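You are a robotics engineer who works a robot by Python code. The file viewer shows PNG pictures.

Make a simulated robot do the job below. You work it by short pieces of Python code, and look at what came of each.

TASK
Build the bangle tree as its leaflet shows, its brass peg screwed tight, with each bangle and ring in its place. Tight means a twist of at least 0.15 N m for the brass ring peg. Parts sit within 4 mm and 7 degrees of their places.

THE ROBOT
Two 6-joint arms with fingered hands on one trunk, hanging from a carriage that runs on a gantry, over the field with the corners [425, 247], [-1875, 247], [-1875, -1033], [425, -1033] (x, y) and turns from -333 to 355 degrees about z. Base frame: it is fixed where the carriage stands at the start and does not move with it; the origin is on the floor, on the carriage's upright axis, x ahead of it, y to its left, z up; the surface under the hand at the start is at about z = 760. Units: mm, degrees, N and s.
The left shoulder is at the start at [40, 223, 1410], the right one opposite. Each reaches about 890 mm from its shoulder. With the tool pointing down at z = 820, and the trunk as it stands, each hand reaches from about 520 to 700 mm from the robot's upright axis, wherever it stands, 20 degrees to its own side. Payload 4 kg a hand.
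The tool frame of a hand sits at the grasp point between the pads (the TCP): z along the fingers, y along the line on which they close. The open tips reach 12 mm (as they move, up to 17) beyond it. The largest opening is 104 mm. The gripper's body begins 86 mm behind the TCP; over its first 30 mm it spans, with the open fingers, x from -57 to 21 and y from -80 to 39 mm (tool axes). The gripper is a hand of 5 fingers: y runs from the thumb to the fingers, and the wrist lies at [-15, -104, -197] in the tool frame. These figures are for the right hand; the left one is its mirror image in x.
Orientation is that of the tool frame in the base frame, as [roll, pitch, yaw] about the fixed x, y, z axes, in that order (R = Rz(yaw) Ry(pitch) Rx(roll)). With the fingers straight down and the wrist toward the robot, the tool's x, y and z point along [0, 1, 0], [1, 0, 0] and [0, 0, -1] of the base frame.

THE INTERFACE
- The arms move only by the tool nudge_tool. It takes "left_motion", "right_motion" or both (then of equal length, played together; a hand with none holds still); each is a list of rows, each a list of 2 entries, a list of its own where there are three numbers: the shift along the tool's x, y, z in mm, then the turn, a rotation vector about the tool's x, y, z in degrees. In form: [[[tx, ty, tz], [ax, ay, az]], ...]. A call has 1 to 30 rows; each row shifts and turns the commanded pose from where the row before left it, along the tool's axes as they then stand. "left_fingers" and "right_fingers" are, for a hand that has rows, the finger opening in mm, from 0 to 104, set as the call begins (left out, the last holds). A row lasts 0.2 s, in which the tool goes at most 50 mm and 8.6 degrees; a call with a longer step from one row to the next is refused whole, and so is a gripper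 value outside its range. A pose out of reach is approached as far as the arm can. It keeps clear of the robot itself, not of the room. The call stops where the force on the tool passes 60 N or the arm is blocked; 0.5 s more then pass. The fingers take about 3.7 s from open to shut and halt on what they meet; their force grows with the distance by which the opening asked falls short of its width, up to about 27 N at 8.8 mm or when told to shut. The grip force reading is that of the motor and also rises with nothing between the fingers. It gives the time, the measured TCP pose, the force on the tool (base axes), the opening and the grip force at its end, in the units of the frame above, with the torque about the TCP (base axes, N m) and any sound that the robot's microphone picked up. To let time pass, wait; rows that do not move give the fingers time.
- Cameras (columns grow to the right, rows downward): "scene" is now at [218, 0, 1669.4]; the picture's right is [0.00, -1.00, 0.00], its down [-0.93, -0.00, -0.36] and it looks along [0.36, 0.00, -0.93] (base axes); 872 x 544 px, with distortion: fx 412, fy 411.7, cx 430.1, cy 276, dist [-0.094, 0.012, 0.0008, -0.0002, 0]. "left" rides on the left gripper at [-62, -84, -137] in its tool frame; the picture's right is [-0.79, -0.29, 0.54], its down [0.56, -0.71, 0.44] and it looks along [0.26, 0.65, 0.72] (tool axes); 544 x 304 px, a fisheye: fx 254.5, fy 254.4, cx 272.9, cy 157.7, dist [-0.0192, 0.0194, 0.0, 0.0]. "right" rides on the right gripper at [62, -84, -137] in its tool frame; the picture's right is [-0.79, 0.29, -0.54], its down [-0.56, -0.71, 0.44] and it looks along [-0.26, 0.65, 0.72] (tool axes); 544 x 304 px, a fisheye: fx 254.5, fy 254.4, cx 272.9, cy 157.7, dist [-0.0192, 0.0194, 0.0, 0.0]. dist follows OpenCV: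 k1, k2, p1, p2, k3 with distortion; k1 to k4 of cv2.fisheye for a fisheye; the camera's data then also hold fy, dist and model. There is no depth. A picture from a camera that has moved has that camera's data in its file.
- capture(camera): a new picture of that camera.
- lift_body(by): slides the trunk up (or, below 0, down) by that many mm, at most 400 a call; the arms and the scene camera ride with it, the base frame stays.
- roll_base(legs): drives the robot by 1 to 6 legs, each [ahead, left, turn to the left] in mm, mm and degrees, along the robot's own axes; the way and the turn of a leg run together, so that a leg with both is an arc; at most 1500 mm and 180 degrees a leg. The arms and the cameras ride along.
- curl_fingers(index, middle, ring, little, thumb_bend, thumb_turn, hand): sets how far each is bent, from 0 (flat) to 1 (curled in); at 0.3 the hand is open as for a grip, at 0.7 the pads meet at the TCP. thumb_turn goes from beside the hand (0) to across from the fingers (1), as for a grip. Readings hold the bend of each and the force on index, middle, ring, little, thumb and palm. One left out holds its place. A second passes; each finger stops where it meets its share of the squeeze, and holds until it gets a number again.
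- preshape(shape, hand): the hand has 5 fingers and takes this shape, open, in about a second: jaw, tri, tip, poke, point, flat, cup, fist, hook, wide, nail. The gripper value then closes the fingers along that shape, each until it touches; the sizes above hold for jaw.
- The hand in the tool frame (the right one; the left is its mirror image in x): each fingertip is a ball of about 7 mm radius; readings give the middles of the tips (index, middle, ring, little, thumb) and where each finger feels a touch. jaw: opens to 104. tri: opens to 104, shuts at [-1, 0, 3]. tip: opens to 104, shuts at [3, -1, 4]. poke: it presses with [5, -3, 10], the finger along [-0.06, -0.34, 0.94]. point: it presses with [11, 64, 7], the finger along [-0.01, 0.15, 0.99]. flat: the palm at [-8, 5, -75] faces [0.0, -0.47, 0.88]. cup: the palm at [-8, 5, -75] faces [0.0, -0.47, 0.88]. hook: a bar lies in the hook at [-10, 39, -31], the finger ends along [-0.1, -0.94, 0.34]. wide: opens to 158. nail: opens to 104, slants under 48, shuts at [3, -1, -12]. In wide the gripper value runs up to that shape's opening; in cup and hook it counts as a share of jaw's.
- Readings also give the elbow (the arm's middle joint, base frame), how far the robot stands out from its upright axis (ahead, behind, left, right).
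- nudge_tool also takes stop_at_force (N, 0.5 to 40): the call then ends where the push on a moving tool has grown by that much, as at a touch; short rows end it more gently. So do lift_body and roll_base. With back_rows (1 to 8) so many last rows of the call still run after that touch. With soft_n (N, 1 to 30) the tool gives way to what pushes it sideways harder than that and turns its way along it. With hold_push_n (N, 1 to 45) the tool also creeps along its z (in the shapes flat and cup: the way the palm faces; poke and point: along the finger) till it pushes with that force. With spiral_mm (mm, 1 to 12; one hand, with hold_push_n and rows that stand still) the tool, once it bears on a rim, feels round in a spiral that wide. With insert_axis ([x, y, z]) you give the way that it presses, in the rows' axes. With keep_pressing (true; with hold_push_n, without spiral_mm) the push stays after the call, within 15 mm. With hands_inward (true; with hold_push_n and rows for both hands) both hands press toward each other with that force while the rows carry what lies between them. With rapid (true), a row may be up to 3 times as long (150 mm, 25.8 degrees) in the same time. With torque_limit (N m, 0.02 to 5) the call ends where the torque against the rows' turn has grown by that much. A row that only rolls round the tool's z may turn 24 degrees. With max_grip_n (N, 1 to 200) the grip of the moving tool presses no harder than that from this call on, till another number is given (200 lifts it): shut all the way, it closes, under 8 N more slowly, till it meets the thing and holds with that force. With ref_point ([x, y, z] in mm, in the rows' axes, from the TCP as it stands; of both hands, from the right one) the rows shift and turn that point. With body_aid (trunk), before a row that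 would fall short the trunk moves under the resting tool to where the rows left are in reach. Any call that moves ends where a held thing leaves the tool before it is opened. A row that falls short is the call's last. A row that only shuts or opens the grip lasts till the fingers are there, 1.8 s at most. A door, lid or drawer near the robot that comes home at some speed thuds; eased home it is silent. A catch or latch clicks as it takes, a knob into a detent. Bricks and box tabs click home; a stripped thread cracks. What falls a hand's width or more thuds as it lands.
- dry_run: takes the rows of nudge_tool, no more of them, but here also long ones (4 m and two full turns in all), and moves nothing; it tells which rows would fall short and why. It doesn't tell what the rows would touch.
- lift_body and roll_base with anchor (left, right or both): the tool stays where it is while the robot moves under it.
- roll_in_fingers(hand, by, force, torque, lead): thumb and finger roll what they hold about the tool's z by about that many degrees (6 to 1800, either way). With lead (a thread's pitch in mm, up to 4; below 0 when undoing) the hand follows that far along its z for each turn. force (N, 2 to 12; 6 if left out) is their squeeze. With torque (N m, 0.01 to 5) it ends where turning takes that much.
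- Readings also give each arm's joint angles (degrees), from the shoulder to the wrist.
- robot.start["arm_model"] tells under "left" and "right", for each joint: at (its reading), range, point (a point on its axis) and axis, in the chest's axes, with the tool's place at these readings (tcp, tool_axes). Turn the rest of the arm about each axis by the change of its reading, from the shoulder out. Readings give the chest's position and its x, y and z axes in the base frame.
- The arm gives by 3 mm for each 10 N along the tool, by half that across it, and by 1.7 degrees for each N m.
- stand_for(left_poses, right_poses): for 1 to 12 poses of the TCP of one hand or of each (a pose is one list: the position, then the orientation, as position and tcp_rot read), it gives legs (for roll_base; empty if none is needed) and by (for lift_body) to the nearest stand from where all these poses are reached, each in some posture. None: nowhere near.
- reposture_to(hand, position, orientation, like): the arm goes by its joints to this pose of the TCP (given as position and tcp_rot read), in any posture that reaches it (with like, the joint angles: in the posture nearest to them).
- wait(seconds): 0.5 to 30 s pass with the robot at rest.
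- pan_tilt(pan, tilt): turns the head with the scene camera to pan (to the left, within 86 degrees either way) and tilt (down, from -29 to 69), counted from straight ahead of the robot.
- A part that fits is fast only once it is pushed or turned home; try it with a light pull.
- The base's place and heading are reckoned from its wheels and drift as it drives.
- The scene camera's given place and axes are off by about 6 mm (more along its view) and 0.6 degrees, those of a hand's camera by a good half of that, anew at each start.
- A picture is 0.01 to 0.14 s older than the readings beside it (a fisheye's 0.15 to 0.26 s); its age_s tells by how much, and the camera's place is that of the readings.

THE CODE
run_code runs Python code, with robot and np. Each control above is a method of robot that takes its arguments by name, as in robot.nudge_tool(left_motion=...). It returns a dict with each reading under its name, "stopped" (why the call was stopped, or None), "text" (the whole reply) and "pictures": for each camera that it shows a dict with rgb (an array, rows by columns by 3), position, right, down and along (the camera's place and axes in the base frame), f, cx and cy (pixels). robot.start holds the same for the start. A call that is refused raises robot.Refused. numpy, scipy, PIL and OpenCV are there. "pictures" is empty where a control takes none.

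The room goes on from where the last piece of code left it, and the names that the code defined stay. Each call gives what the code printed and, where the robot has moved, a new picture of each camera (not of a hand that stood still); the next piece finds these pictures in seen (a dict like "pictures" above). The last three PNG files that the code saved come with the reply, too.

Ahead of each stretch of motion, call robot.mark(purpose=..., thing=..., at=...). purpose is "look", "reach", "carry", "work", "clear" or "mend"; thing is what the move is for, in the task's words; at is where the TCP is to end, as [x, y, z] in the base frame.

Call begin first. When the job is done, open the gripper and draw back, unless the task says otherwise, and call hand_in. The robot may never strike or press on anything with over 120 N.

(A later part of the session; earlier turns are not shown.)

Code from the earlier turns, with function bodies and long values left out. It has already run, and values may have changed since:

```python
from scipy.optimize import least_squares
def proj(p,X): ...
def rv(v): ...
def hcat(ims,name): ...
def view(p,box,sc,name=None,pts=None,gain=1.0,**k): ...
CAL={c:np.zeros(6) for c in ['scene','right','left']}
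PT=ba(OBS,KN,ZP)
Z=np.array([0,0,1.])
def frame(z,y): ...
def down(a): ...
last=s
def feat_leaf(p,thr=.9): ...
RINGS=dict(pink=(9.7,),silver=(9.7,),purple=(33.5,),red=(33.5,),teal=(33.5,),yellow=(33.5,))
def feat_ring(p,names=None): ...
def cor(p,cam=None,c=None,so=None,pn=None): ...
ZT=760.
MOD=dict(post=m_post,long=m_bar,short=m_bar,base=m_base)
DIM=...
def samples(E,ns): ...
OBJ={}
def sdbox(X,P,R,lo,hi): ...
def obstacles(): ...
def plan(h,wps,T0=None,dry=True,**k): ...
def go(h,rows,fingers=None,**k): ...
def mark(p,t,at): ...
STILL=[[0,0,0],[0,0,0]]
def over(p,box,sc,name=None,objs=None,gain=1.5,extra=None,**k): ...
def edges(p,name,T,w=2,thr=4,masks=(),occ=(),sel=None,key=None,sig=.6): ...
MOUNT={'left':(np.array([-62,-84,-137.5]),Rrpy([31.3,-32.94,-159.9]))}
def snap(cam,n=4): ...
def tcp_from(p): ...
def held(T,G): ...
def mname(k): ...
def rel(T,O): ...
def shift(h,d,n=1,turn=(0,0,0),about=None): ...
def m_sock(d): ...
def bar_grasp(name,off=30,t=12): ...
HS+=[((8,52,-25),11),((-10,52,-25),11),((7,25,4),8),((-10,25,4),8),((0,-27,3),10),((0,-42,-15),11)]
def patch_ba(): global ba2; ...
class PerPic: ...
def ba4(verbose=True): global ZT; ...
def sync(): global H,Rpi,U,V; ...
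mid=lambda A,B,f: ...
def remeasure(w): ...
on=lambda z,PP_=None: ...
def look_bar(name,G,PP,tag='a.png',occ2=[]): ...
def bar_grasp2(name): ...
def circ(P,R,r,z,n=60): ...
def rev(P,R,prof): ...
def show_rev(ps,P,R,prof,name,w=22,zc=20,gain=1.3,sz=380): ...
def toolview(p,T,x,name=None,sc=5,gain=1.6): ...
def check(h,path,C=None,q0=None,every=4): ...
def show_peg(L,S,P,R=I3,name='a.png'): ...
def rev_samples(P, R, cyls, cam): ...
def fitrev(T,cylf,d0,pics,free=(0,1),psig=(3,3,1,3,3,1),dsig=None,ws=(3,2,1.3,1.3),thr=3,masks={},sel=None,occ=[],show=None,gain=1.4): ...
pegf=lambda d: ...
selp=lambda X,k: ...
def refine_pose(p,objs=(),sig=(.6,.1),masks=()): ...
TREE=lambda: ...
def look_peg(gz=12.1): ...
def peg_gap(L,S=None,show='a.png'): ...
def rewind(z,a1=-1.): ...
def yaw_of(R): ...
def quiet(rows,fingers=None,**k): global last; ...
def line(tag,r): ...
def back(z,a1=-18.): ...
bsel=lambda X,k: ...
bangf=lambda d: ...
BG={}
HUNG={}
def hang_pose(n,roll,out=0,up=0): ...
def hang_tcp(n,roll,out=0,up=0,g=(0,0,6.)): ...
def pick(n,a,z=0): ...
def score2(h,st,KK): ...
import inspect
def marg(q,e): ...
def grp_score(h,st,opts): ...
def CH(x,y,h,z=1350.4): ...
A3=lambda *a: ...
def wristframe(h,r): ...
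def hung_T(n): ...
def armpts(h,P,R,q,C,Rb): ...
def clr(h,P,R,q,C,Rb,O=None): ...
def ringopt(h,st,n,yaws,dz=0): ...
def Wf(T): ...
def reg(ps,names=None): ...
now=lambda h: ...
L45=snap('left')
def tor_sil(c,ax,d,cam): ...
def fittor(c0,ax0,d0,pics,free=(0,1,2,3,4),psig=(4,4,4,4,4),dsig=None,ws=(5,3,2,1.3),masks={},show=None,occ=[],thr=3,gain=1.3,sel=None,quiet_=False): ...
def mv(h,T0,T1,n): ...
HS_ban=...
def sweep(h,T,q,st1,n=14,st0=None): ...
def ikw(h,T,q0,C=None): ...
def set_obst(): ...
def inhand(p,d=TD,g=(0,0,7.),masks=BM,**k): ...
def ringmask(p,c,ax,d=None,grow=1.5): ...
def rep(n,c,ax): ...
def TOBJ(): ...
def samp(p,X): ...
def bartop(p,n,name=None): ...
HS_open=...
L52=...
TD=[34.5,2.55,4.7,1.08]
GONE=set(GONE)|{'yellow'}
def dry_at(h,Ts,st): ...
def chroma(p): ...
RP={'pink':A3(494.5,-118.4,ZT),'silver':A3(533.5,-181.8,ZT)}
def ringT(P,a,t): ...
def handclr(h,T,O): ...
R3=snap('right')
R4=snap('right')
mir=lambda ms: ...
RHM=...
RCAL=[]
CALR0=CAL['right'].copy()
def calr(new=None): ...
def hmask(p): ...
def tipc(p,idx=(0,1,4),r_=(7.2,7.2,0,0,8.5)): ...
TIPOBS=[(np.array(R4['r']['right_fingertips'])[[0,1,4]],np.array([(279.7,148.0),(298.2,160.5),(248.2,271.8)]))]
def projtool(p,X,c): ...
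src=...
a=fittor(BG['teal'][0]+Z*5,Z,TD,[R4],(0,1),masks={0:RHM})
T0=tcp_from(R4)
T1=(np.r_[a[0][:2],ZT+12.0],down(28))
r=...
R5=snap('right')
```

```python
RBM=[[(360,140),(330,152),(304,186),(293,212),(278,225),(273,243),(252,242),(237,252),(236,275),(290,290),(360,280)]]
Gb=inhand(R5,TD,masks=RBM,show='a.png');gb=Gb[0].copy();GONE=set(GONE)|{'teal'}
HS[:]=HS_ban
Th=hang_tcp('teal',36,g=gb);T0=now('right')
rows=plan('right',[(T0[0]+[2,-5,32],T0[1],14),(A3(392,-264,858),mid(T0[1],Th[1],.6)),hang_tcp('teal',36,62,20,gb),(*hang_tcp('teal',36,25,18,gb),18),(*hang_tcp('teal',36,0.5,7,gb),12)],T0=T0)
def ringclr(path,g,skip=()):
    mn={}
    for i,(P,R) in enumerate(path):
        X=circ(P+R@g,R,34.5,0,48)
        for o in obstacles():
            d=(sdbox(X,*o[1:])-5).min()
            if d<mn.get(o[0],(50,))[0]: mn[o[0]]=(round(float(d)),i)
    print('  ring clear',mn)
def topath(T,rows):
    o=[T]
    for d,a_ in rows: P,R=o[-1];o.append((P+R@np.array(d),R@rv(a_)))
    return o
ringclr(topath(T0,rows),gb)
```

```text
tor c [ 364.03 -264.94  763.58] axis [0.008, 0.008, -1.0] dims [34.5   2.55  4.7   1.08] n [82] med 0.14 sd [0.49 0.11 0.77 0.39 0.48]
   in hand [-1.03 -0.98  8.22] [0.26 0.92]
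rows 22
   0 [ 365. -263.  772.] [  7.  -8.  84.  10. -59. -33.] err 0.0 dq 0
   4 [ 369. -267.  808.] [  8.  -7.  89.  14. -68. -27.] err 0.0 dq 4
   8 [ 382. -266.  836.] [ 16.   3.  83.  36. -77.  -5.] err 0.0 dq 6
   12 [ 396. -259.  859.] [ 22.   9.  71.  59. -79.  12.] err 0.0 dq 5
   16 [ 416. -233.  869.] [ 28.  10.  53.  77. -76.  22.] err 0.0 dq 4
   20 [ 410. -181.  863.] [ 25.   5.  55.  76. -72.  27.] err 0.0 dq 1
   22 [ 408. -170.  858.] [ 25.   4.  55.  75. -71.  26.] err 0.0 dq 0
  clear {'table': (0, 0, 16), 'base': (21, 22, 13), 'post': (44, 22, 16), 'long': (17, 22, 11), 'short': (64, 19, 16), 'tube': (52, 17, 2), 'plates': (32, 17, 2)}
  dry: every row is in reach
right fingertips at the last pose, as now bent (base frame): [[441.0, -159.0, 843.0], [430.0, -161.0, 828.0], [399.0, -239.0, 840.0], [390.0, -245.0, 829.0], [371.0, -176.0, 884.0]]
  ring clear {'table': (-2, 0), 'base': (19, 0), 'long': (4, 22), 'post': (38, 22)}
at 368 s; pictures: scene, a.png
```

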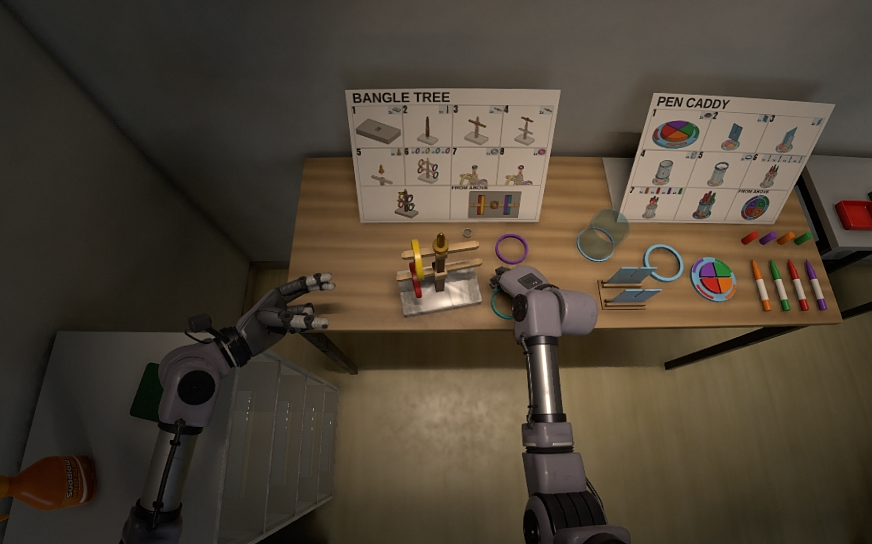

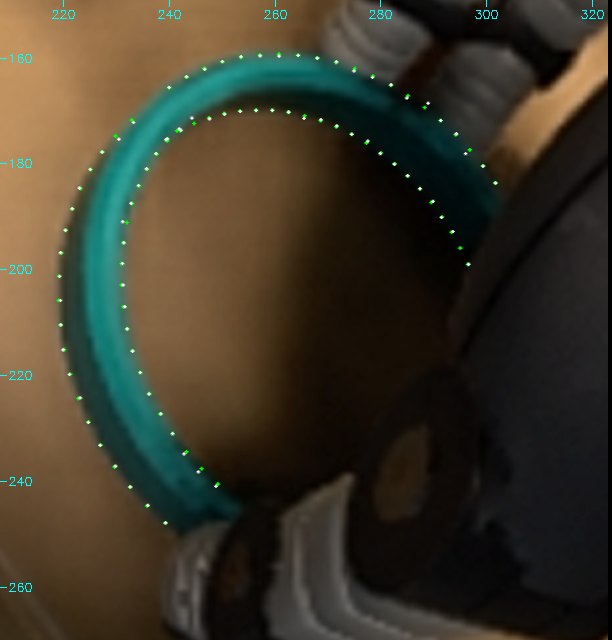

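```python
mark('carry','teal bangle',Th[0])
r=go('right',rows+[STILL]*2)
R6=snap('right');S14=snap('scene')
Gb=inhand(R6,TD,g=gb,masks=RBM,ws=(2,1.3,1.3));c_,R_=held(tcp_from(R6),Gb)
calr((R6,RHM+RBM+hmask(R6)+ringmask(R6,c_,R_[:,2]),[]))
Gb=inhand(R6,TD,g=gb,masks=RBM,ws=(2,1.3,1.3));c_,R_=held(tcp_from(R6),Gb);rep('teal',c_,R_[:,2]);bartop(S14,'teal')
hcat([over(R6,(170,140,330,280),5,None,gain=1.8,ticks=20,extra=tor_sil(c_,R_[:,2],TD,cor(R6)['position'])),over(S14,(410,225,505,305),7.5,None,gain=1.1,extra=tor_sil(c_,R_[:,2],TD,cor(S14)['position']),objs={k:OBJ[k] for k in('long',)})],'a.png')
```

```text
t 373.3 stop: None | P [406.8, -170.8, 857.7] rot [-89.8, -54.5, 12.4] F [-0.4, -0.4, -0.2] M [0.0, -0.01, 0.03] open 66.5 gf 10.0 ff [5.8, 4.6, 0.1, 0.0, 10.2, 0.1] q [24.7, 4.2, 0.0, 54.6, 75.9, -71.6, 24.9] chest [-136.1, -95.8, 1349.8]
   extra {'left_mean force': [-0.13, -0.02, -0.21], 'right_mean force': [0.19, -0.19, -0.07], 'right_touch': [[8.3, 34.5, 4.4], [-8.5, 35.0, 4.2], None, None, [1.5, -37.4, 2.9]], "right joints allow a turn about the tool's z of": [50.0, -20.0]}
tor c [ 404.29 -162.77  857.52] axis [-0.208, 0.978, -0.022] dims [34.5   2.55  4.7   1.08] n [82] med 0.17 sd [0.12 0.69 0.35 0.47 0.34]
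   in hand [-0.91 -0.84  8.59] [-0.89  1.19]
CAL right [-1.05  1.53 -6.63 -0.42 -0.4   0.24] -> [-1.51  3.09 -6.48 -0.23 -0.38  0.3 ] med 0.35
    7 164 [-0.55  0.58 -0.64 -0.03 -0.04  0.09]
    19 162 [-2.29 -0.08 -0.46  0.12  0.04  0.05]
    12 77 [ 1.47  0.46  0.06 -0.06 -0.01 -0.  ]
tor c [ 403.5  -163.42  856.27] axis [-0.209, 0.978, -0.02] dims [34.5   2.55  4.7   1.08] n [82] med 0.17 sd [0.12 0.69 0.35 0.47 0.34]
   in hand [-0.95 -0.83  8.61] [-0.84  1.16]
   teal on bar: u -1.43 along 50.95 (want 50 ) gap 5.59 yaw 0.1 tilt -1.3
   teal edges [[44.1, 59.6], [47.9, 58.9], [43.2, 58.5]] mid 52.03
at 373 s; pictures: scene, right, a.png
```

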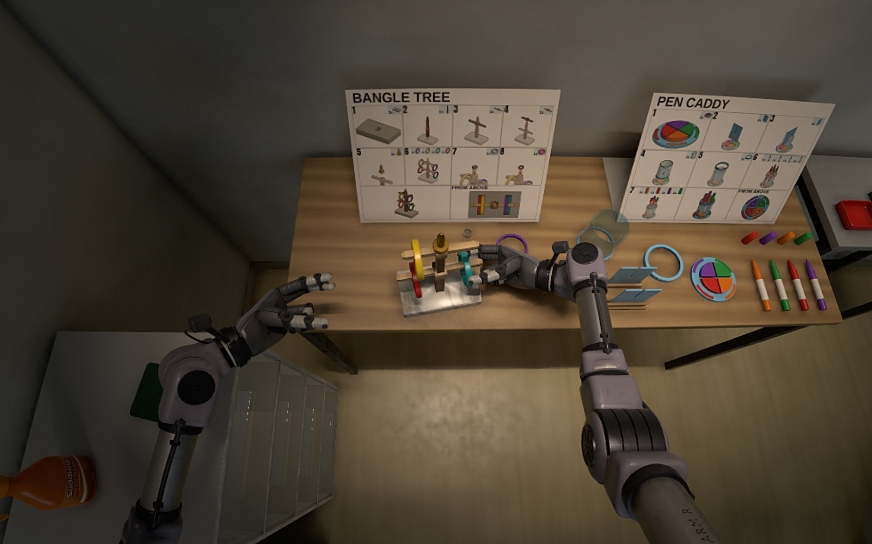

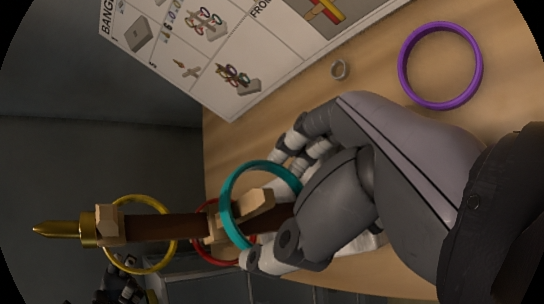

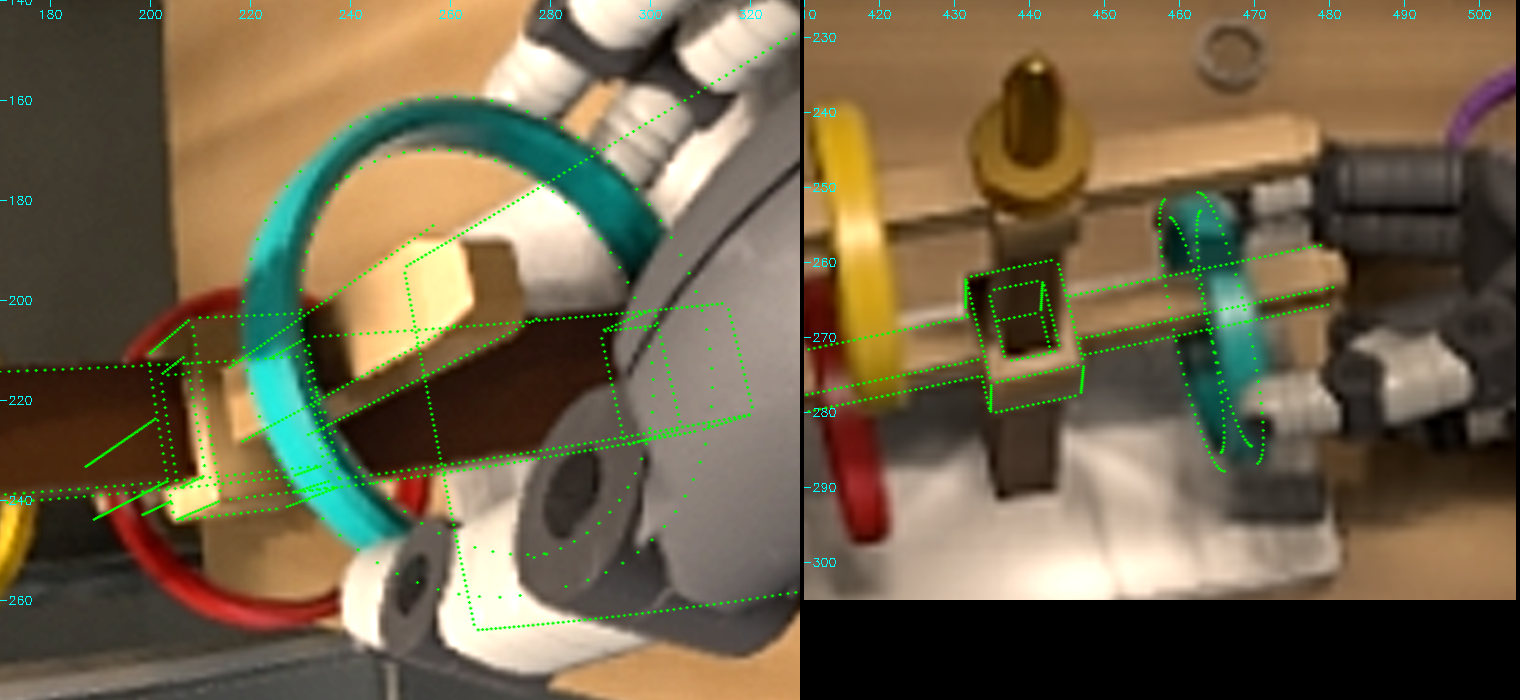

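```python
Rb_=OBJ['long'][1]
r=go('right',shift('right',Rb_[:,0]*1.3+Rb_[:,1]*1.0-Z*5.7,2),stop_at_force=2)
mark('clear','teal bangle',hang_tcp('teal',36,60,10,gb)[0])
r=go('right',[STILL]*4,92)
R7=snap('right');S15=snap('scene');bartop(S15,'teal')
c_,R_=hang_pose('teal',0)
calr((R7,RHM+hmask(R7)+ringmask(R7,c_,R_[:,2],grow=3),[]))
c3,a3,_=fittor(c_,R_[:,2],[34.5,2.3,5,1.08],[R7,S15],masks={0:RHM},occ=TREE(),show='b.png',ws=(3,2,1.3));rep('teal',c3,a3)
hcat([view(R7,(150,120,360,304),3.5,gain=1.6,ticks=20),over(S15,(410,225,505,305),7.5,None,gain=1.1,extra=tor_sil(c_,R_[:,2],TD,cor(S15)['position']),objs={k:OBJ[k] for k in('long',)})],'a.png')
```

```text
t 374.0 stop: None | P [407.3, -169.1, 853.3] rot [-89.7, -54.5, 12.4] F [0.8, -0.4, -0.6] M [0.01, 0.0, 0.02] open 66.5 gf 10.3 ff [5.6, 4.6, 0.0, 0.0, 10.1, 0.0] q [25.7, 4.0, 0.0, 52.1, 76.2, -71.2, 23.4] chest [-136.1, -95.8, 1349.8]
   extra {'right_touch': [[9.1, 32.9, 3.2], [-9.4, 34.1, 3.5], None, None, [1.4, -37.6, 3.0]], "right joints allow a turn about the tool's z of": [50.0, -20.0]}
t 376.0 stop: None | P [408.4, -168.8, 852.3] rot [-89.8, -54.5, 12.4] F [0.0, 0.5, 0.2] M [-0.02, 0.02, -0.01] open 91.7 gf 0.0 ff [0.0, 0.0, 0.0, 0.0, 0.0, 0.1] q [25.7, 4.0, 0.0, 52.0, 76.2, -71.2, 23.3] chest [-136.1, -95.8, 1349.8]
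   extra {'left_mean force': [0.07, 0.01, -0.02], 'right_mean force': [0.22, 0.13, -0.17], "right joints allow a turn about the tool's z of": [50.0, -20.0]}
   teal edges [[43.4, 57.2], [42.3, 56.8], [43.0, 56.5]] mid 49.87
CAL right [-1.05  1.53 -6.63 -0.42 -0.4   0.24] -> [-1.53  3.03 -6.46 -0.25 -0.37  0.3 ] med 0.35
    7 164 [-0.58  0.57 -0.69 -0.01 -0.04  0.09]
    19 162 [-2.29 -0.05 -0.48  0.14  0.03  0.04]
    12 78 [ 1.49  0.51  0.03 -0.04 -0.02 -0.  ]
    13 76 [ 0.65  0.57  0.08 -0.14  0.09  0.  ]
tor c [ 404.66 -162.6   851.28] axis [-0.234, 0.972, -0.004] dims [34.5   2.3   5.    1.08] n [78, 124] med 0.31 sd [0.09 0.14 0.1  0.25 0.22]
   teal on bar: u -0.12 along 50.39 (want 50 ) gap 0.6 yaw 1.6 tilt -0.4
at 376 s; pictures: scene, right, b.png, a.png
```

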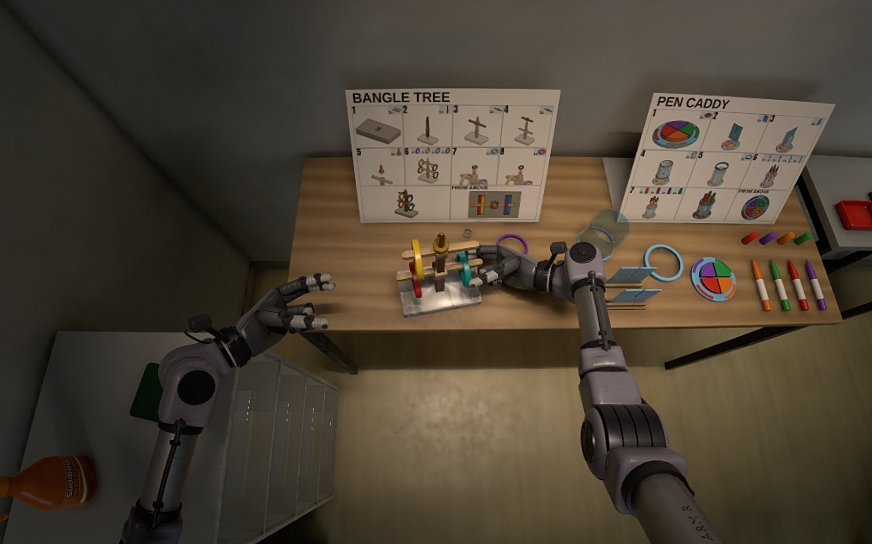

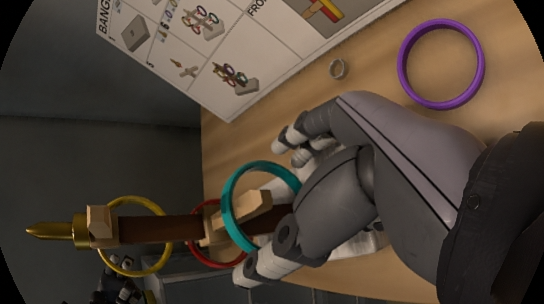

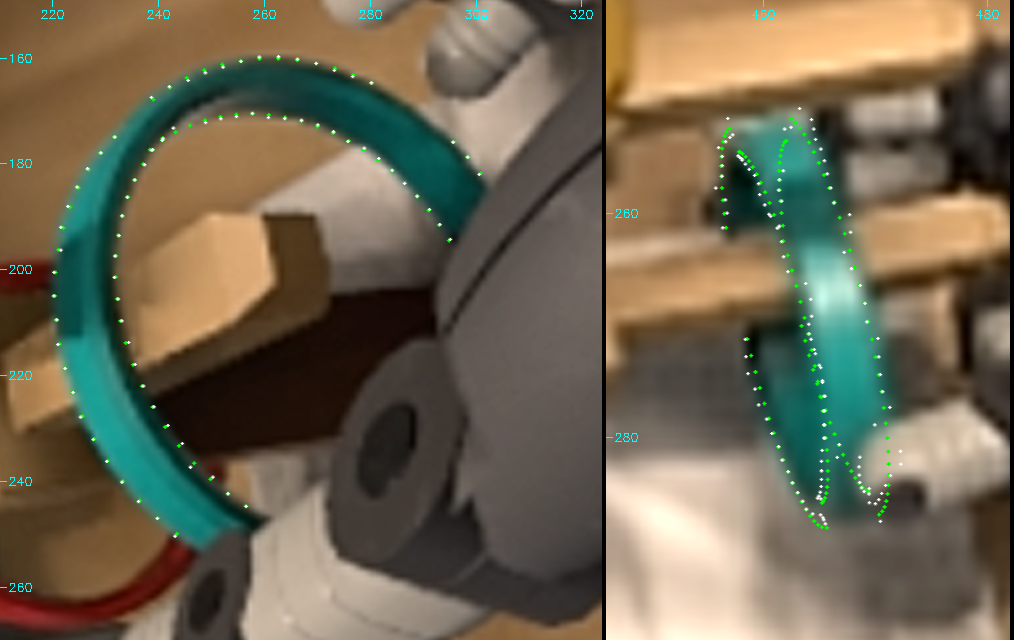

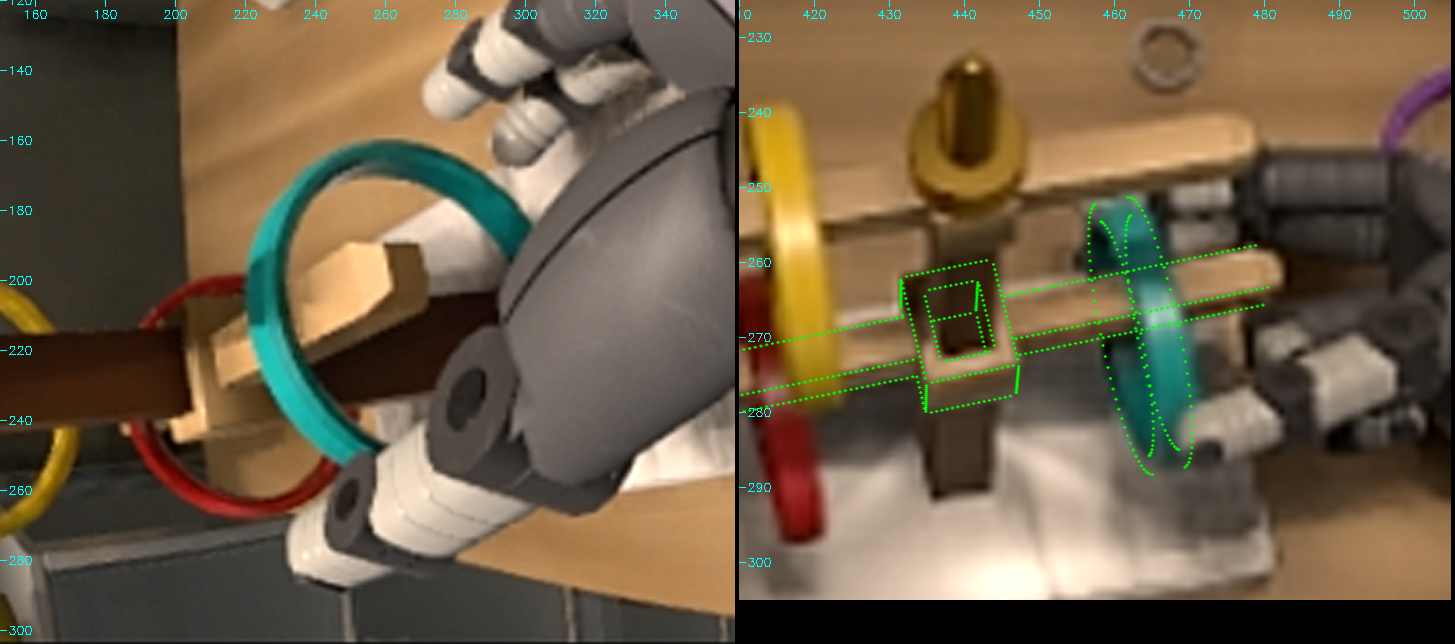

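```python
HUNG['teal']=hung_T('teal');set_obst();HS[:]=HS_open
b=fittor(BG['purple'][0]+Z*5,Z,TD,[R7,R6],(0,1))
Tp=(np.r_[b[0][:2],ZT+12],down(30));T0=tcp_from(R7)
rows1=[(T0[0]-T0[1][:,2]*22+Z*3,T0[1],12),(T0[0]-T0[1][:,2]*58+Z*12,T0[1],25)]
rows=plan('right',rows1+[(A3(455,-262,850),mid(T0[1],Tp[1],.6)),(Tp[0]+Z*45+[-6,0,0],Tp[1]),(Tp[0]+Z*34,Tp[1],20)],T0=T0)
```

```text
tor c [ 491.77 -281.56  765.61] axis [0.0, 0.0, 1.0] dims [34.5   2.55  4.7   1.08] n [143, 143] med 0.18 sd [0.04 0.04]
rows 19
   0 [ 408. -170.  852.] [ 26.   4.  51.  76. -71.  23.] err 0.0 dq 1
   4 [ 419. -215.  861.] [ 30.   8.  47.  79. -74.  20.] err 0.0 dq 2
   8 [ 437. -243.  857.] [ 34.   8.  50.  62. -76.   7.] err 0.0 dq 5
   12 [ 455. -261.  849.] [ 32.   3.  59.  42. -74.  -8.] err 0.0 dq 5
   16 [ 478. -276.  826.] [ 30.  -2.  62.  22. -64. -27.] err 0.0 dq 5
   19 [ 492. -282.  807.] [ 30.  -4.  57.  17. -56. -35.] err 0.0 dq 1
  clear {'table': (32, 0, 9), 'leaf': (33, 19, 15), 'base': (12, 0, 13), 'post': (48, 0, 15), 'long': (17, 0, 11), 'tube': (43, 5, 2), 'plates': (29, 4, 2), 'teal': (-1, 0, 16)}
  dry: every row is in reach
right fingertips at the last pose, as now bent (base frame): [[531.0, -247.0, 802.0], [541.0, -265.0, 802.0], [497.0, -308.0, 862.0], [502.0, -324.0, 868.0], [443.0, -309.0, 804.0]]
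at 376 s; pictures: scene
```

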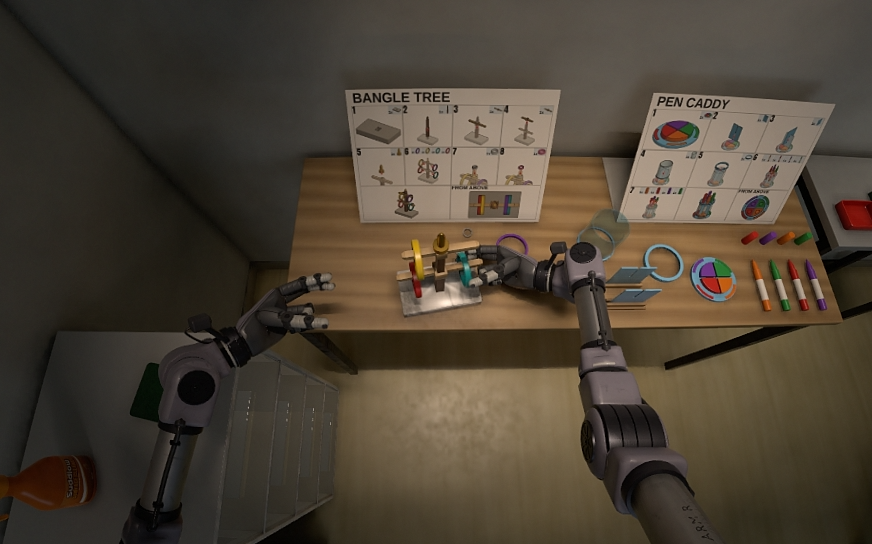

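```python
mark('reach','purple bangle',Tp[0])
r=go('right',rows+[STILL]*2);R8=snap('right')
a=fittor(Tp[0]-Z*7,Z,TD,[R8],(0,1),masks={0:RHM})
calr((R8,RHM+hmask(R8),[(Tp[0]-Z*7,proj(cor(R8),a[0])[0])]*3))
a=fittor(Tp[0]-Z*7,Z,TD,[R8],(0,1),masks={0:RHM});T0=tcp_from(R8);print(T0[0])
over(R8,(0,0,544,304),2.8,'b.png',gain=1.5,ticks=20)
```

```text
t 380.3 stop: None | P [491.2, -283.6, 806.3] rot [-179.9, -0.4, 119.8] F [0.4, 0.1, 0.1] M [0.02, -0.01, 0.01] open 91.7 gf 0.1 ff [0.0, 0.0, 0.1, 0.1, 0.1, 0.0] q [30.2, -4.0, 0.0, 57.3, 17.0, -56.1, -34.9] chest [-136.1, -95.9, 1349.8]
   extra {'left_mean force': [-0.57, 0.37, 0.07], 'right_mean force': [0.02, 0.25, 0.12], "right joints allow a turn about the tool's z of": [100.0, -30.0]}
tor c [ 491.65 -283.65  765.61] axis [0.0, 0.0, 1.0] dims [34.5   2.55  4.7   1.08] n [97] med 0.16 sd [0.07 0.07]
CAL right [-1.05  1.53 -6.63 -0.42 -0.4   0.24] -> [-1.49  2.82 -6.66 -0.29 -0.38  0.29] med 0.35
    7 164 [-0.57  0.65 -0.6   0.01 -0.03  0.08]
    19 162 [-2.33  0.12 -0.3   0.17  0.05  0.05]
    12 78 [ 1.51  0.65  0.2  -0.01 -0.01 -0.  ]
    13 76 [ 0.66  0.72  0.26 -0.11  0.1   0.01]
    14 89 [-0.5  -1.77 -0.87 -0.01 -0.09 -0.  ]
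tor c [ 491.52 -281.65  765.61] axis [0.0, 0.0, 1.0] dims [34.5   2.55  4.7   1.08] n [97] med 0.12 sd [0.06 0.07]
[ 491.11 -281.27  807.36]
at 380 s; pictures: scene, right, b.png
```

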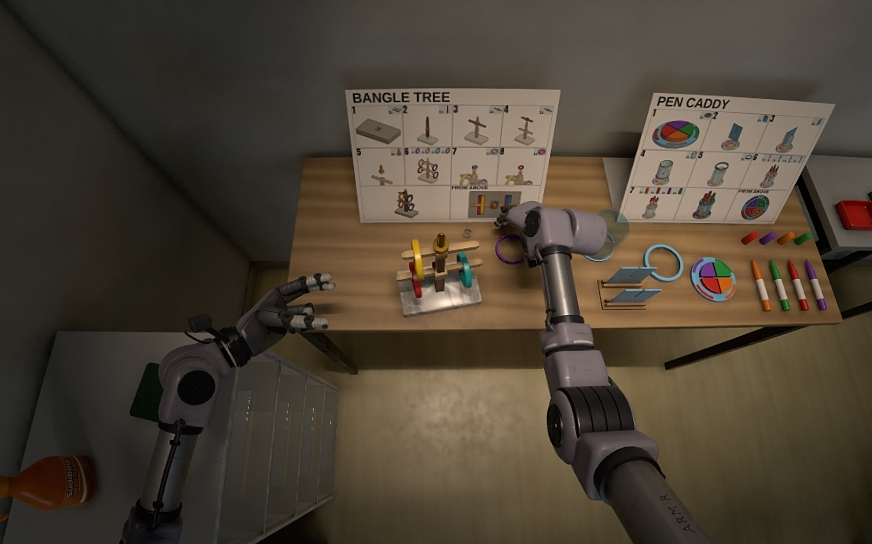

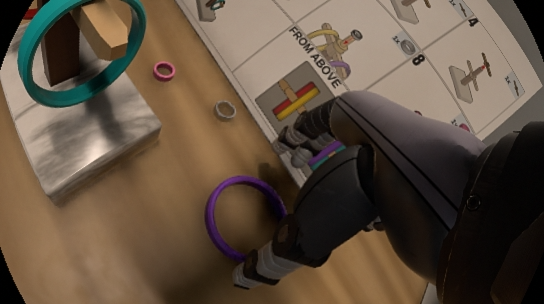

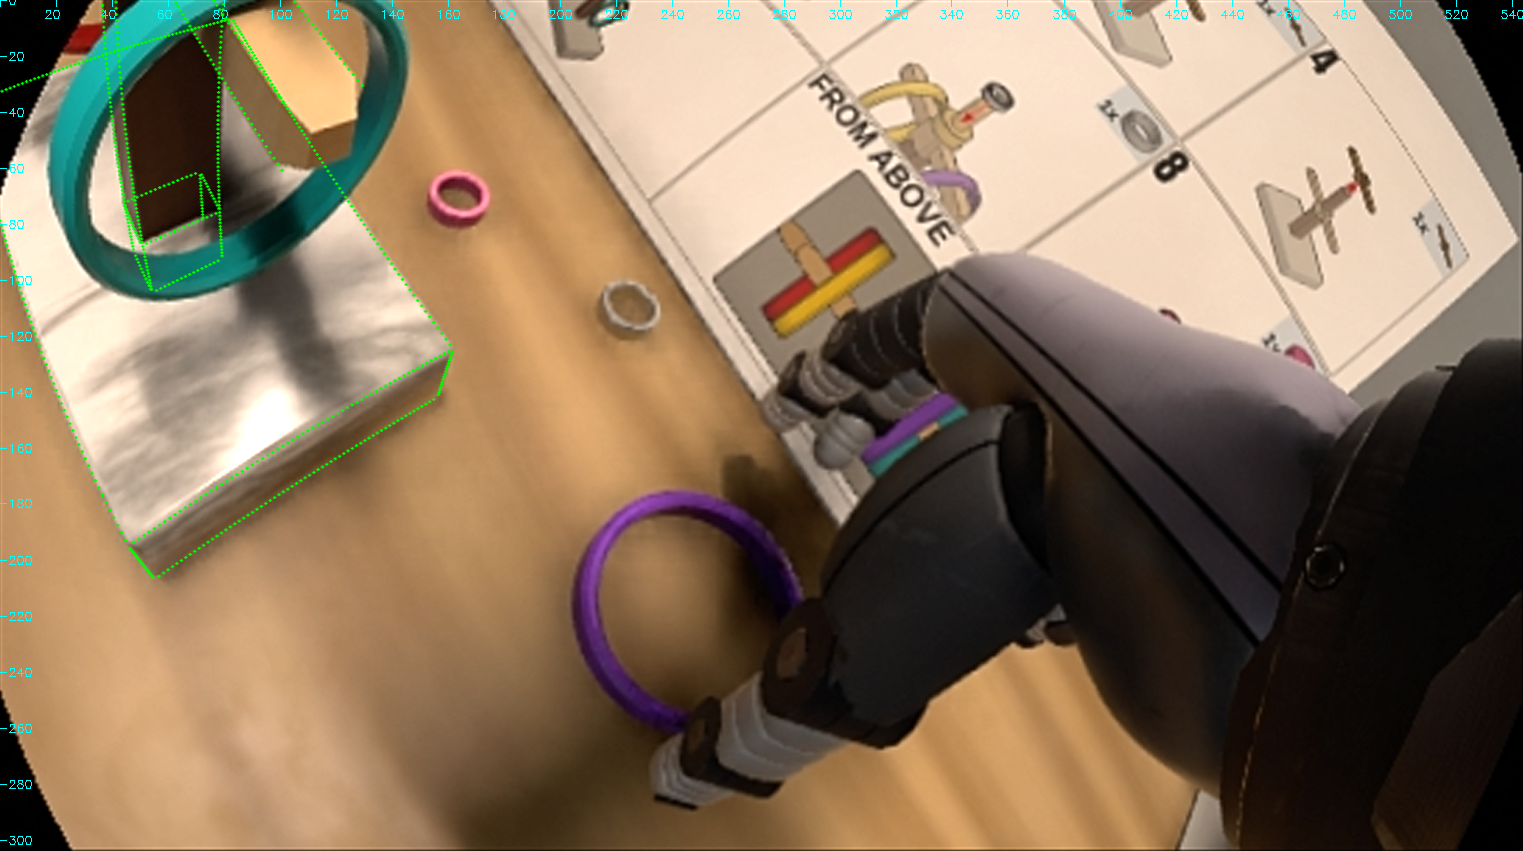

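```python
T1=(np.r_[a[0][:2]+[.4,.2],ZT+12.4],down(30))
r=go('right',mv('right',T0,T1,8),stop_at_force=3)
if not r['stopped']:
    r=go('right',[STILL]*5,0,max_grip_n=10);print(r['right_fingertips'])
R9=snap('right')
Gb=inhand(R9,TD,masks=RBM,show='a.png');gb=Gb[0].copy();GONE=set(GONE)|{'purple'}
HS[:]=HS_ban
Th=hang_tcp('purple',34,g=gb);T0=tcp_from(R9)
rows=plan('right',[(T0[0]+[-5,0,32],T0[1],14),(A3(445,-262,900),mid(T0[1],Th[1],.6)),hang_tcp('purple',34,58,19,gb),(*hang_tcp('purple',34,22,18,gb),18),(*hang_tcp('purple',34,0.3,7,gb),12)],T0=T0)
ringclr(topath(T0,rows),gb)
```

```text
t 382.3 stop: None | P [488.2, -281.6, 772.4] rot [-179.9, 0.3, 119.6] F [0.1, -0.7, -0.6] M [0.01, 0.01, 0.0] open 91.7 gf 0.1 ff [0.1, 0.0, 0.1, 0.0, 0.1, 0.0] q [31.8, -3.8, 0.0, 48.4, 18.6, -48.7, -37.8] chest [-136.2, -95.8, 1349.8]
   extra {"right joints allow a turn about the tool's z of": [90.0, -20.0]}
t 384.6 stop: None | P [488.4, -281.6, 772.6] rot [-179.9, 0.3, 119.6] F [-0.1, 0.4, -0.6] M [0.03, 0.02, -0.03] open 66.5 gf 9.7 ff [4.6, 5.2, 0.0, 0.0, 9.5, 0.0] q [31.8, -3.8, 0.0, 48.5, 18.5, -48.7, -37.8] chest [-136.1, -95.8, 1349.8]
   extra {'left_mean force': [0.04, 0.05, -0.03], 'right_mean force': [-0.02, 0.18, -0.16], 'right_touch': [[8.3, 35.1, 4.1], [-9.1, 36.3, 3.7], None, None, [0.0, -37.7, 2.2]], "right joints allow a turn about the tool's z of": [90.0, -20.0]}
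[[8.5, 40.3, 4.3], [-9.4, 39.7, 3.8], [-27.0, -5.6, -63.7], [-41.4, -8.2, -68.4], [-0.4, -41.8, 2.4]]
tor c [ 490.51 -284.06  765.8 ] axis [-0.001, -0.003, -1.0] dims [34.5   2.55  4.7   1.08] n [79] med 0.14 sd [0.43 0.11 0.66 0.37 0.51]
   in hand [-1.34 -0.45  7.33] [ 0.13 -0.09]
rows 22
   0 [ 490. -283.  773.] [ 32.  -4.  48.  18. -49. -38.] err 0.0 dq 0
   4 [ 482. -281.  812.] [ 29.  -3.  60.  19. -59. -31.] err 0.0 dq 4
   8 [ 462. -271.  859.] [ 31.   3.  64.  38. -74. -10.] err 0.0 dq 6
   12 [ 442. -257.  906.] [ 29.   9.  69.  58. -80.  14.] err 0.0 dq 6
   16 [ 417. -224.  950.] [ 20.  11.  80.  74. -76.  40.] err 0.0 dq 6
   20 [ 405. -171.  954.] [ 16.   4.  85.  70. -74.  47.] err 0.0 dq 2
   22 [ 403. -160.  948.] [ 15.   3.  85.  69. -73.  46.] err 0.0 dq 0
  clear {'table': (1, 0, 16), 'leaf': (28, 0, 13), 'post': (35, 22, 16), 'long': (21, 22, 18), 'short': (19, 22, 16), 'peg': (32, 22, 16), 'teal': (22, 22, 13)}
  dry: every row is in reach
right fingertips at the last pose, as now bent (base frame): [[439.0, -151.0, 933.0], [429.0, -152.0, 917.0], [393.0, -227.0, 928.0], [384.0, -234.0, 917.0], [367.0, -163.0, 971.0]]
  ring clear {'table': (0, 0), 'leaf': (36, 0), 'long': (26, 22), 'short': (4, 22), 'teal': (24, 22), 'post': (27, 22), 'peg': (24, 22)}
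at 385 s; pictures: scene, right, a.png
```

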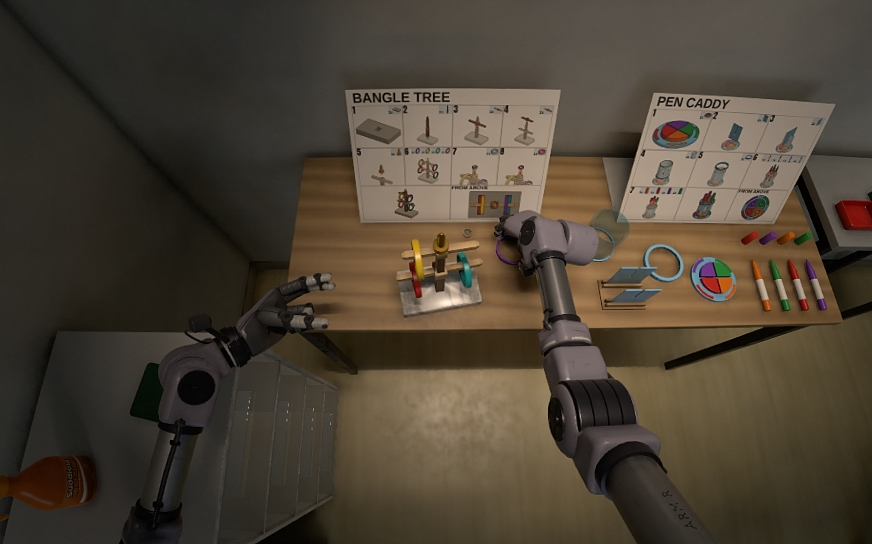

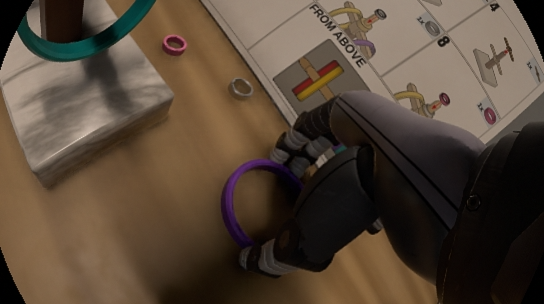

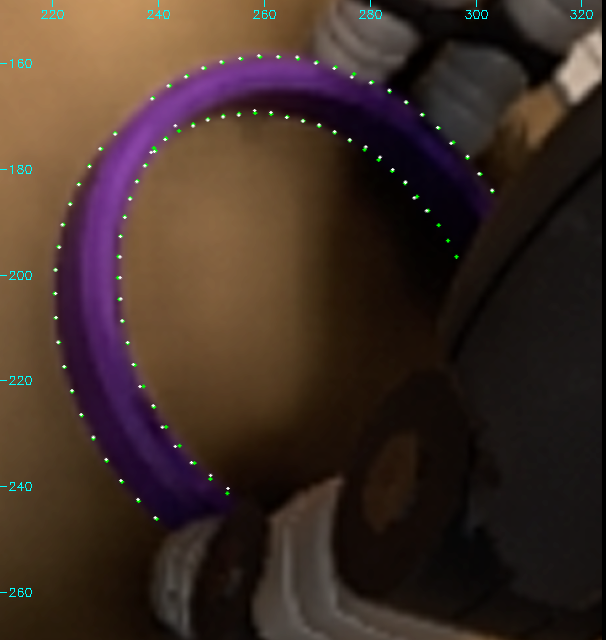

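```python
calr((R9,RHM+RBM+hmask(R9),[]))
mark('carry','purple bangle',Th[0])
r=go('right',rows+[STILL]*2)
R10=snap('right');S16=snap('scene')
Gb=inhand(R10,TD,g=gb,masks=RBM,ws=(2,1.3,1.3));c_,R_=held(tcp_from(R10),Gb)
calr((R10,RHM+RBM+hmask(R10)+ringmask(R10,c_,R_[:,2]),[]))
Gb=inhand(R10,TD,g=gb,masks=RBM,ws=(2,1.3,1.3));c_,R_=held(tcp_from(R10),Gb);rep('purple',c_,R_[:,2]);bartop(S16,'purple')
hcat([over(R10,(170,140,330,280),5,None,gain=1.8,ticks=20,extra=tor_sil(c_,R_[:,2],TD,cor(R10)['position'])),over(S16,(410,215,505,305),7.5,None,gain=1.1,extra=tor_sil(c_,R_[:,2],TD,cor(S16)['position']),objs={k:OBJ[k] for k in('short',)})],'a.png')
```

```text
CAL right [-1.05  1.53 -6.63 -0.42 -0.4   0.24] -> [-1.54  2.93 -6.7  -0.26 -0.38  0.27] med 0.36
    7 164 [-0.59  0.59 -0.61 -0.02 -0.02  0.11]
    19 162 [-2.28  0.03 -0.26  0.14  0.04  0.07]
    12 78 [ 1.52  0.58  0.24 -0.04 -0.01  0.02]
    13 76 [ 0.68  0.64  0.3  -0.14  0.1   0.03]
    14 93 [-0.57 -2.15 -0.99 -0.1  -0.09  0.04]
    11 55 [-0.58  0.38 -0.17  0.28 -0.07 -0.14]
t 389.5 stop: None | P [400.5, -160.6, 948.2] rot [-89.5, -56.2, 9.1] F [0.3, -0.3, -0.8] M [0.01, -0.01, 0.0] open 66.7 gf 9.8 ff [4.5, 5.2, 0.0, 0.0, 9.6, 0.1] q [15.3, 2.9, 0.0, 84.4, 69.3, -73.4, 45.1] chest [-136.1, -95.8, 1349.8]
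   extra {'left_mean force': [0.14, -0.26, 0.18], 'right_mean force': [0.1, -0.16, -0.1], 'right_touch': [[8.3, 35.3, 4.1], [-9.4, 36.2, 4.0], None, None, [-1.4, -37.0, 2.8]], "right joints allow a turn about the tool's z of": [80.0, -70.0]}
tor c [ 399.4  -152.47  946.7 ] axis [-0.157, 0.988, -0.001] dims [34.5   2.55  4.7   1.08] n [78] med 0.17 sd [0.2  0.88 0.44 0.5  0.41]
   in hand [-1.65 -0.01  8.18] [-0.07  0.5 ]
CAL right [-1.05  1.53 -6.63 -0.42 -0.4   0.24] -> [-1.54  2.9  -6.69 -0.27 -0.37  0.29] med 0.35
    7 164 [-0.6   0.61 -0.64 -0.01 -0.03  0.09]
    19 162 [-2.28  0.05 -0.27  0.15  0.03  0.06]
    12 78 [ 1.53  0.6   0.23 -0.03 -0.02  0.01]
    13 76 [ 0.69  0.66  0.28 -0.13  0.09  0.01]
    14 93 [-0.58 -2.16 -1.02 -0.1  -0.09  0.03]
    11 55 [-0.57  0.41 -0.18  0.29 -0.07 -0.16]
    19 29 [ 0.2  -0.16  0.14 -0.04  0.07  0.09]
tor c [ 399.43 -152.68  946.38] axis [-0.156, 0.988, 0.001] dims [34.5   2.55  4.7   1.08] n [78] med 0.18 sd [0.19 0.83 0.41 0.51 0.39]
   in hand [-1.63 -0.07  8.1 ] [0.04 0.49]
   purple on bar: u -1.21 along 39.61 (want 40 ) gap 5.77 yaw 0.0 tilt -0.2
   purple edges [[34.7, 47.6], [34.6, 47.4], [33.5, 47.2]] mid 40.83
at 390 s; pictures: scene, right, a.png
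```

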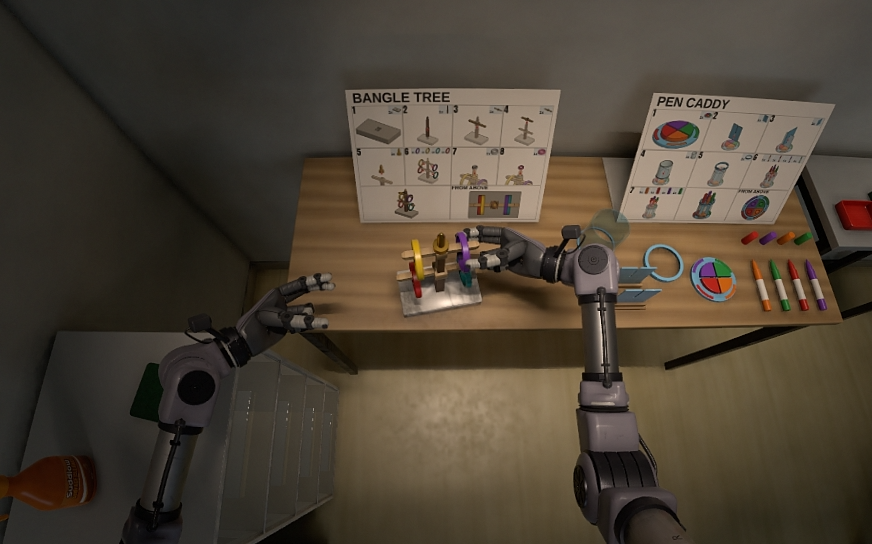

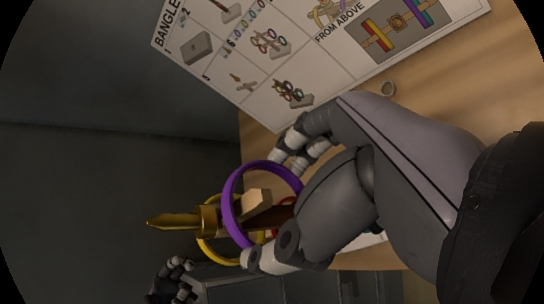

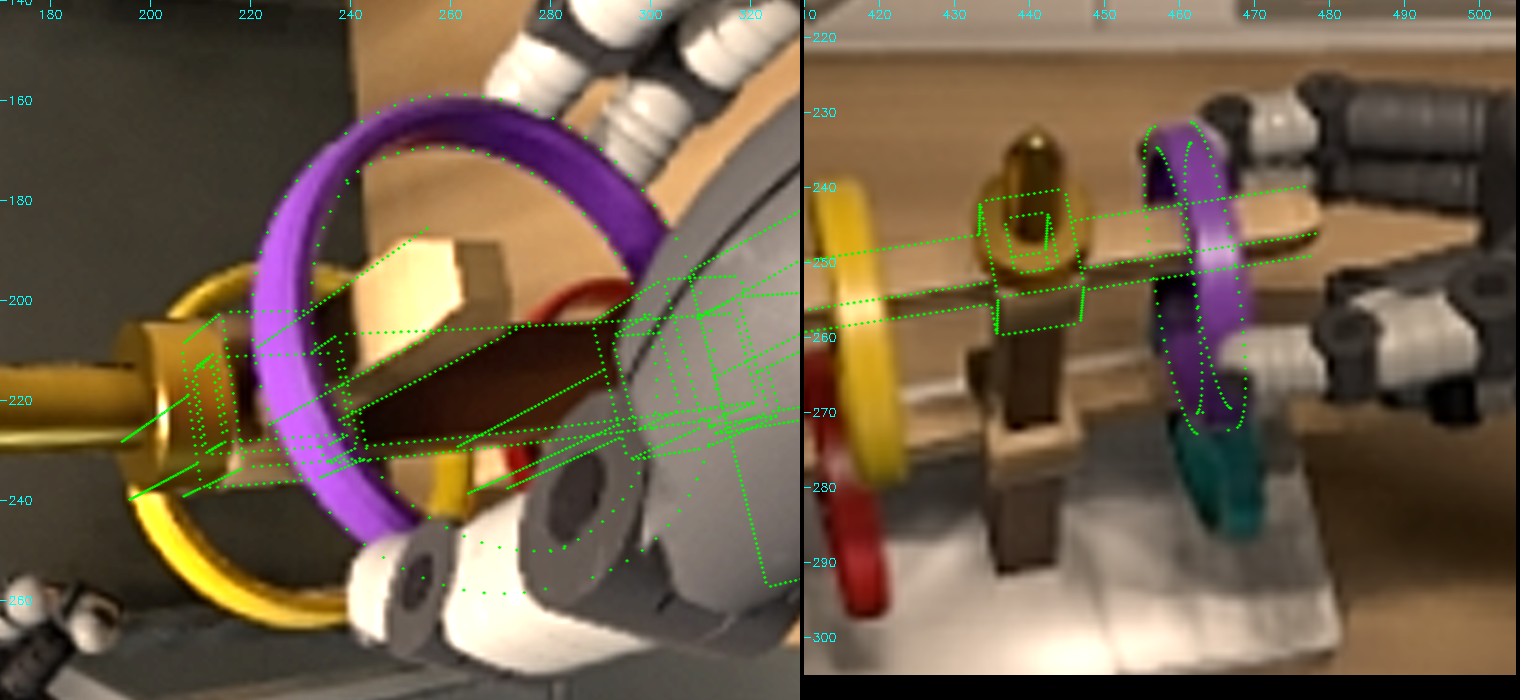

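```python
Rb_=OBJ['short'][1]
r=go('right',shift('right',Rb_[:,0]*1.1-Z*5.6,2),stop_at_force=2)
mark('clear','purple bangle',hang_tcp('purple',34,60,10,gb)[0])
r=go('right',[STILL]*4,92)
R11=snap('right');S17=snap('scene');bartop(S17,'purple')
c_,R_=hang_pose('purple',0)
refine_pose(R11,TOBJ(),sig=(1.5,.3),masks=RHM+hmask(R11)+ringmask(R11,c_,R_[:,2],grow=3))
c3,a3,_=fittor(c_,R_[:,2],[34.5,2.3,5,1.08],[R11,S17],masks={0:RHM},occ=TREE(),ws=(3,2,1.3));rep('purple',c3,a3)
hcat([view(R11,(130,120,340,304),3.5,gain=1.6,ticks=20),over(S17,(410,215,505,305),7.5,None,gain=1.1,extra=tor_sil(c_,R_[:,2],TD,cor(S17)['position']),objs={k:OBJ[k] for k in('short',)})],'a.png')
RD=[9.7,1.4,3.2,1.1]
pk=fittor(RP['pink']+Z*3.2,Z,RD,[R4,R8,R9],(0,1,2),dsig=(1,1,1,0),show='b.png',ws=(2,1.3,1.3))
sv=fittor(RP['silver']+Z*3.2,Z,pk[2],[R6,R8,R9],(0,1),show='c.png',ws=(2,1.3,1.3))
```

```text
t 390.2 stop: None | P [401.9, -161.4, 942.2] rot [-89.5, -56.2, 9.2] F [-0.1, -0.5, -0.4] M [-0.01, 0.03, 0.02] open 66.8 gf 10.0 ff [4.6, 5.2, 0.0, 0.1, 9.5, 0.0] q [15.7, 3.0, 0.0, 82.9, 69.6, -73.0, 44.0] chest [-136.1, -95.8, 1349.8]
   extra {'right_touch': [[8.0, 34.7, 4.3], [-9.8, 36.5, 4.3], None, None, [-1.1, -37.5, 1.9]], "right joints allow a turn about the tool's z of": [90.0, -60.0]}
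t 392.2 stop: None | P [401.9, -161.4, 942.4] rot [-89.5, -56.3, 9.1] F [-0.4, -0.3, 0.2] M [0.01, 0.0, 0.01] open 91.7 gf 0.1 ff [0.0, 0.0, 0.0, 0.1, 0.0, 0.0] q [15.7, 2.9, 0.0, 83.0, 69.6, -73.0, 44.1] chest [-136.1, -95.8, 1349.8]
   extra {'left_mean force': [-0.03, 0.0, 0.03], 'right_mean force': [0.02, 0.17, -0.16], "right joints allow a turn about the tool's z of": [90.0, -60.0]}
   purple edges [[34.6, 46.7], [34.9, 46.9], [34.6, 47.2]] mid 40.82
refined right 19 [-0.03  0.12  0.03 -0.07  0.2   0.11] 0.38 [ 402.6  -160.9   942.12]
tor c [ 400.37 -153.52  941.34] axis [-0.169, 0.986, 0.006] dims [34.5   2.3   5.    1.08] n [79, 123] med 0.33 sd [0.11 0.14 0.11 0.26 0.24]
   purple on bar: u -0.39 along 40.61 (want 40 ) gap 0.73 yaw 0.8 tilt 0.1
tor c [ 494.89 -117.7   763.5 ] axis [0.0, 0.0, 1.0] dims [9.86 1.14 3.87 1.1 ] n [135, 142, 142] med 0.26 sd [0.16 0.17 0.2  0.05 0.08 0.1 ]
tor c [ 534.12 -181.97  763.81] axis [0.0, 0.0, 1.0] dims [9.86 1.14 3.87 1.1 ] n [131, 140, 139] med 0.21 sd [0.05 0.05]
at 392 s; pictures: scene, right, a.png, b.png, c.png
```

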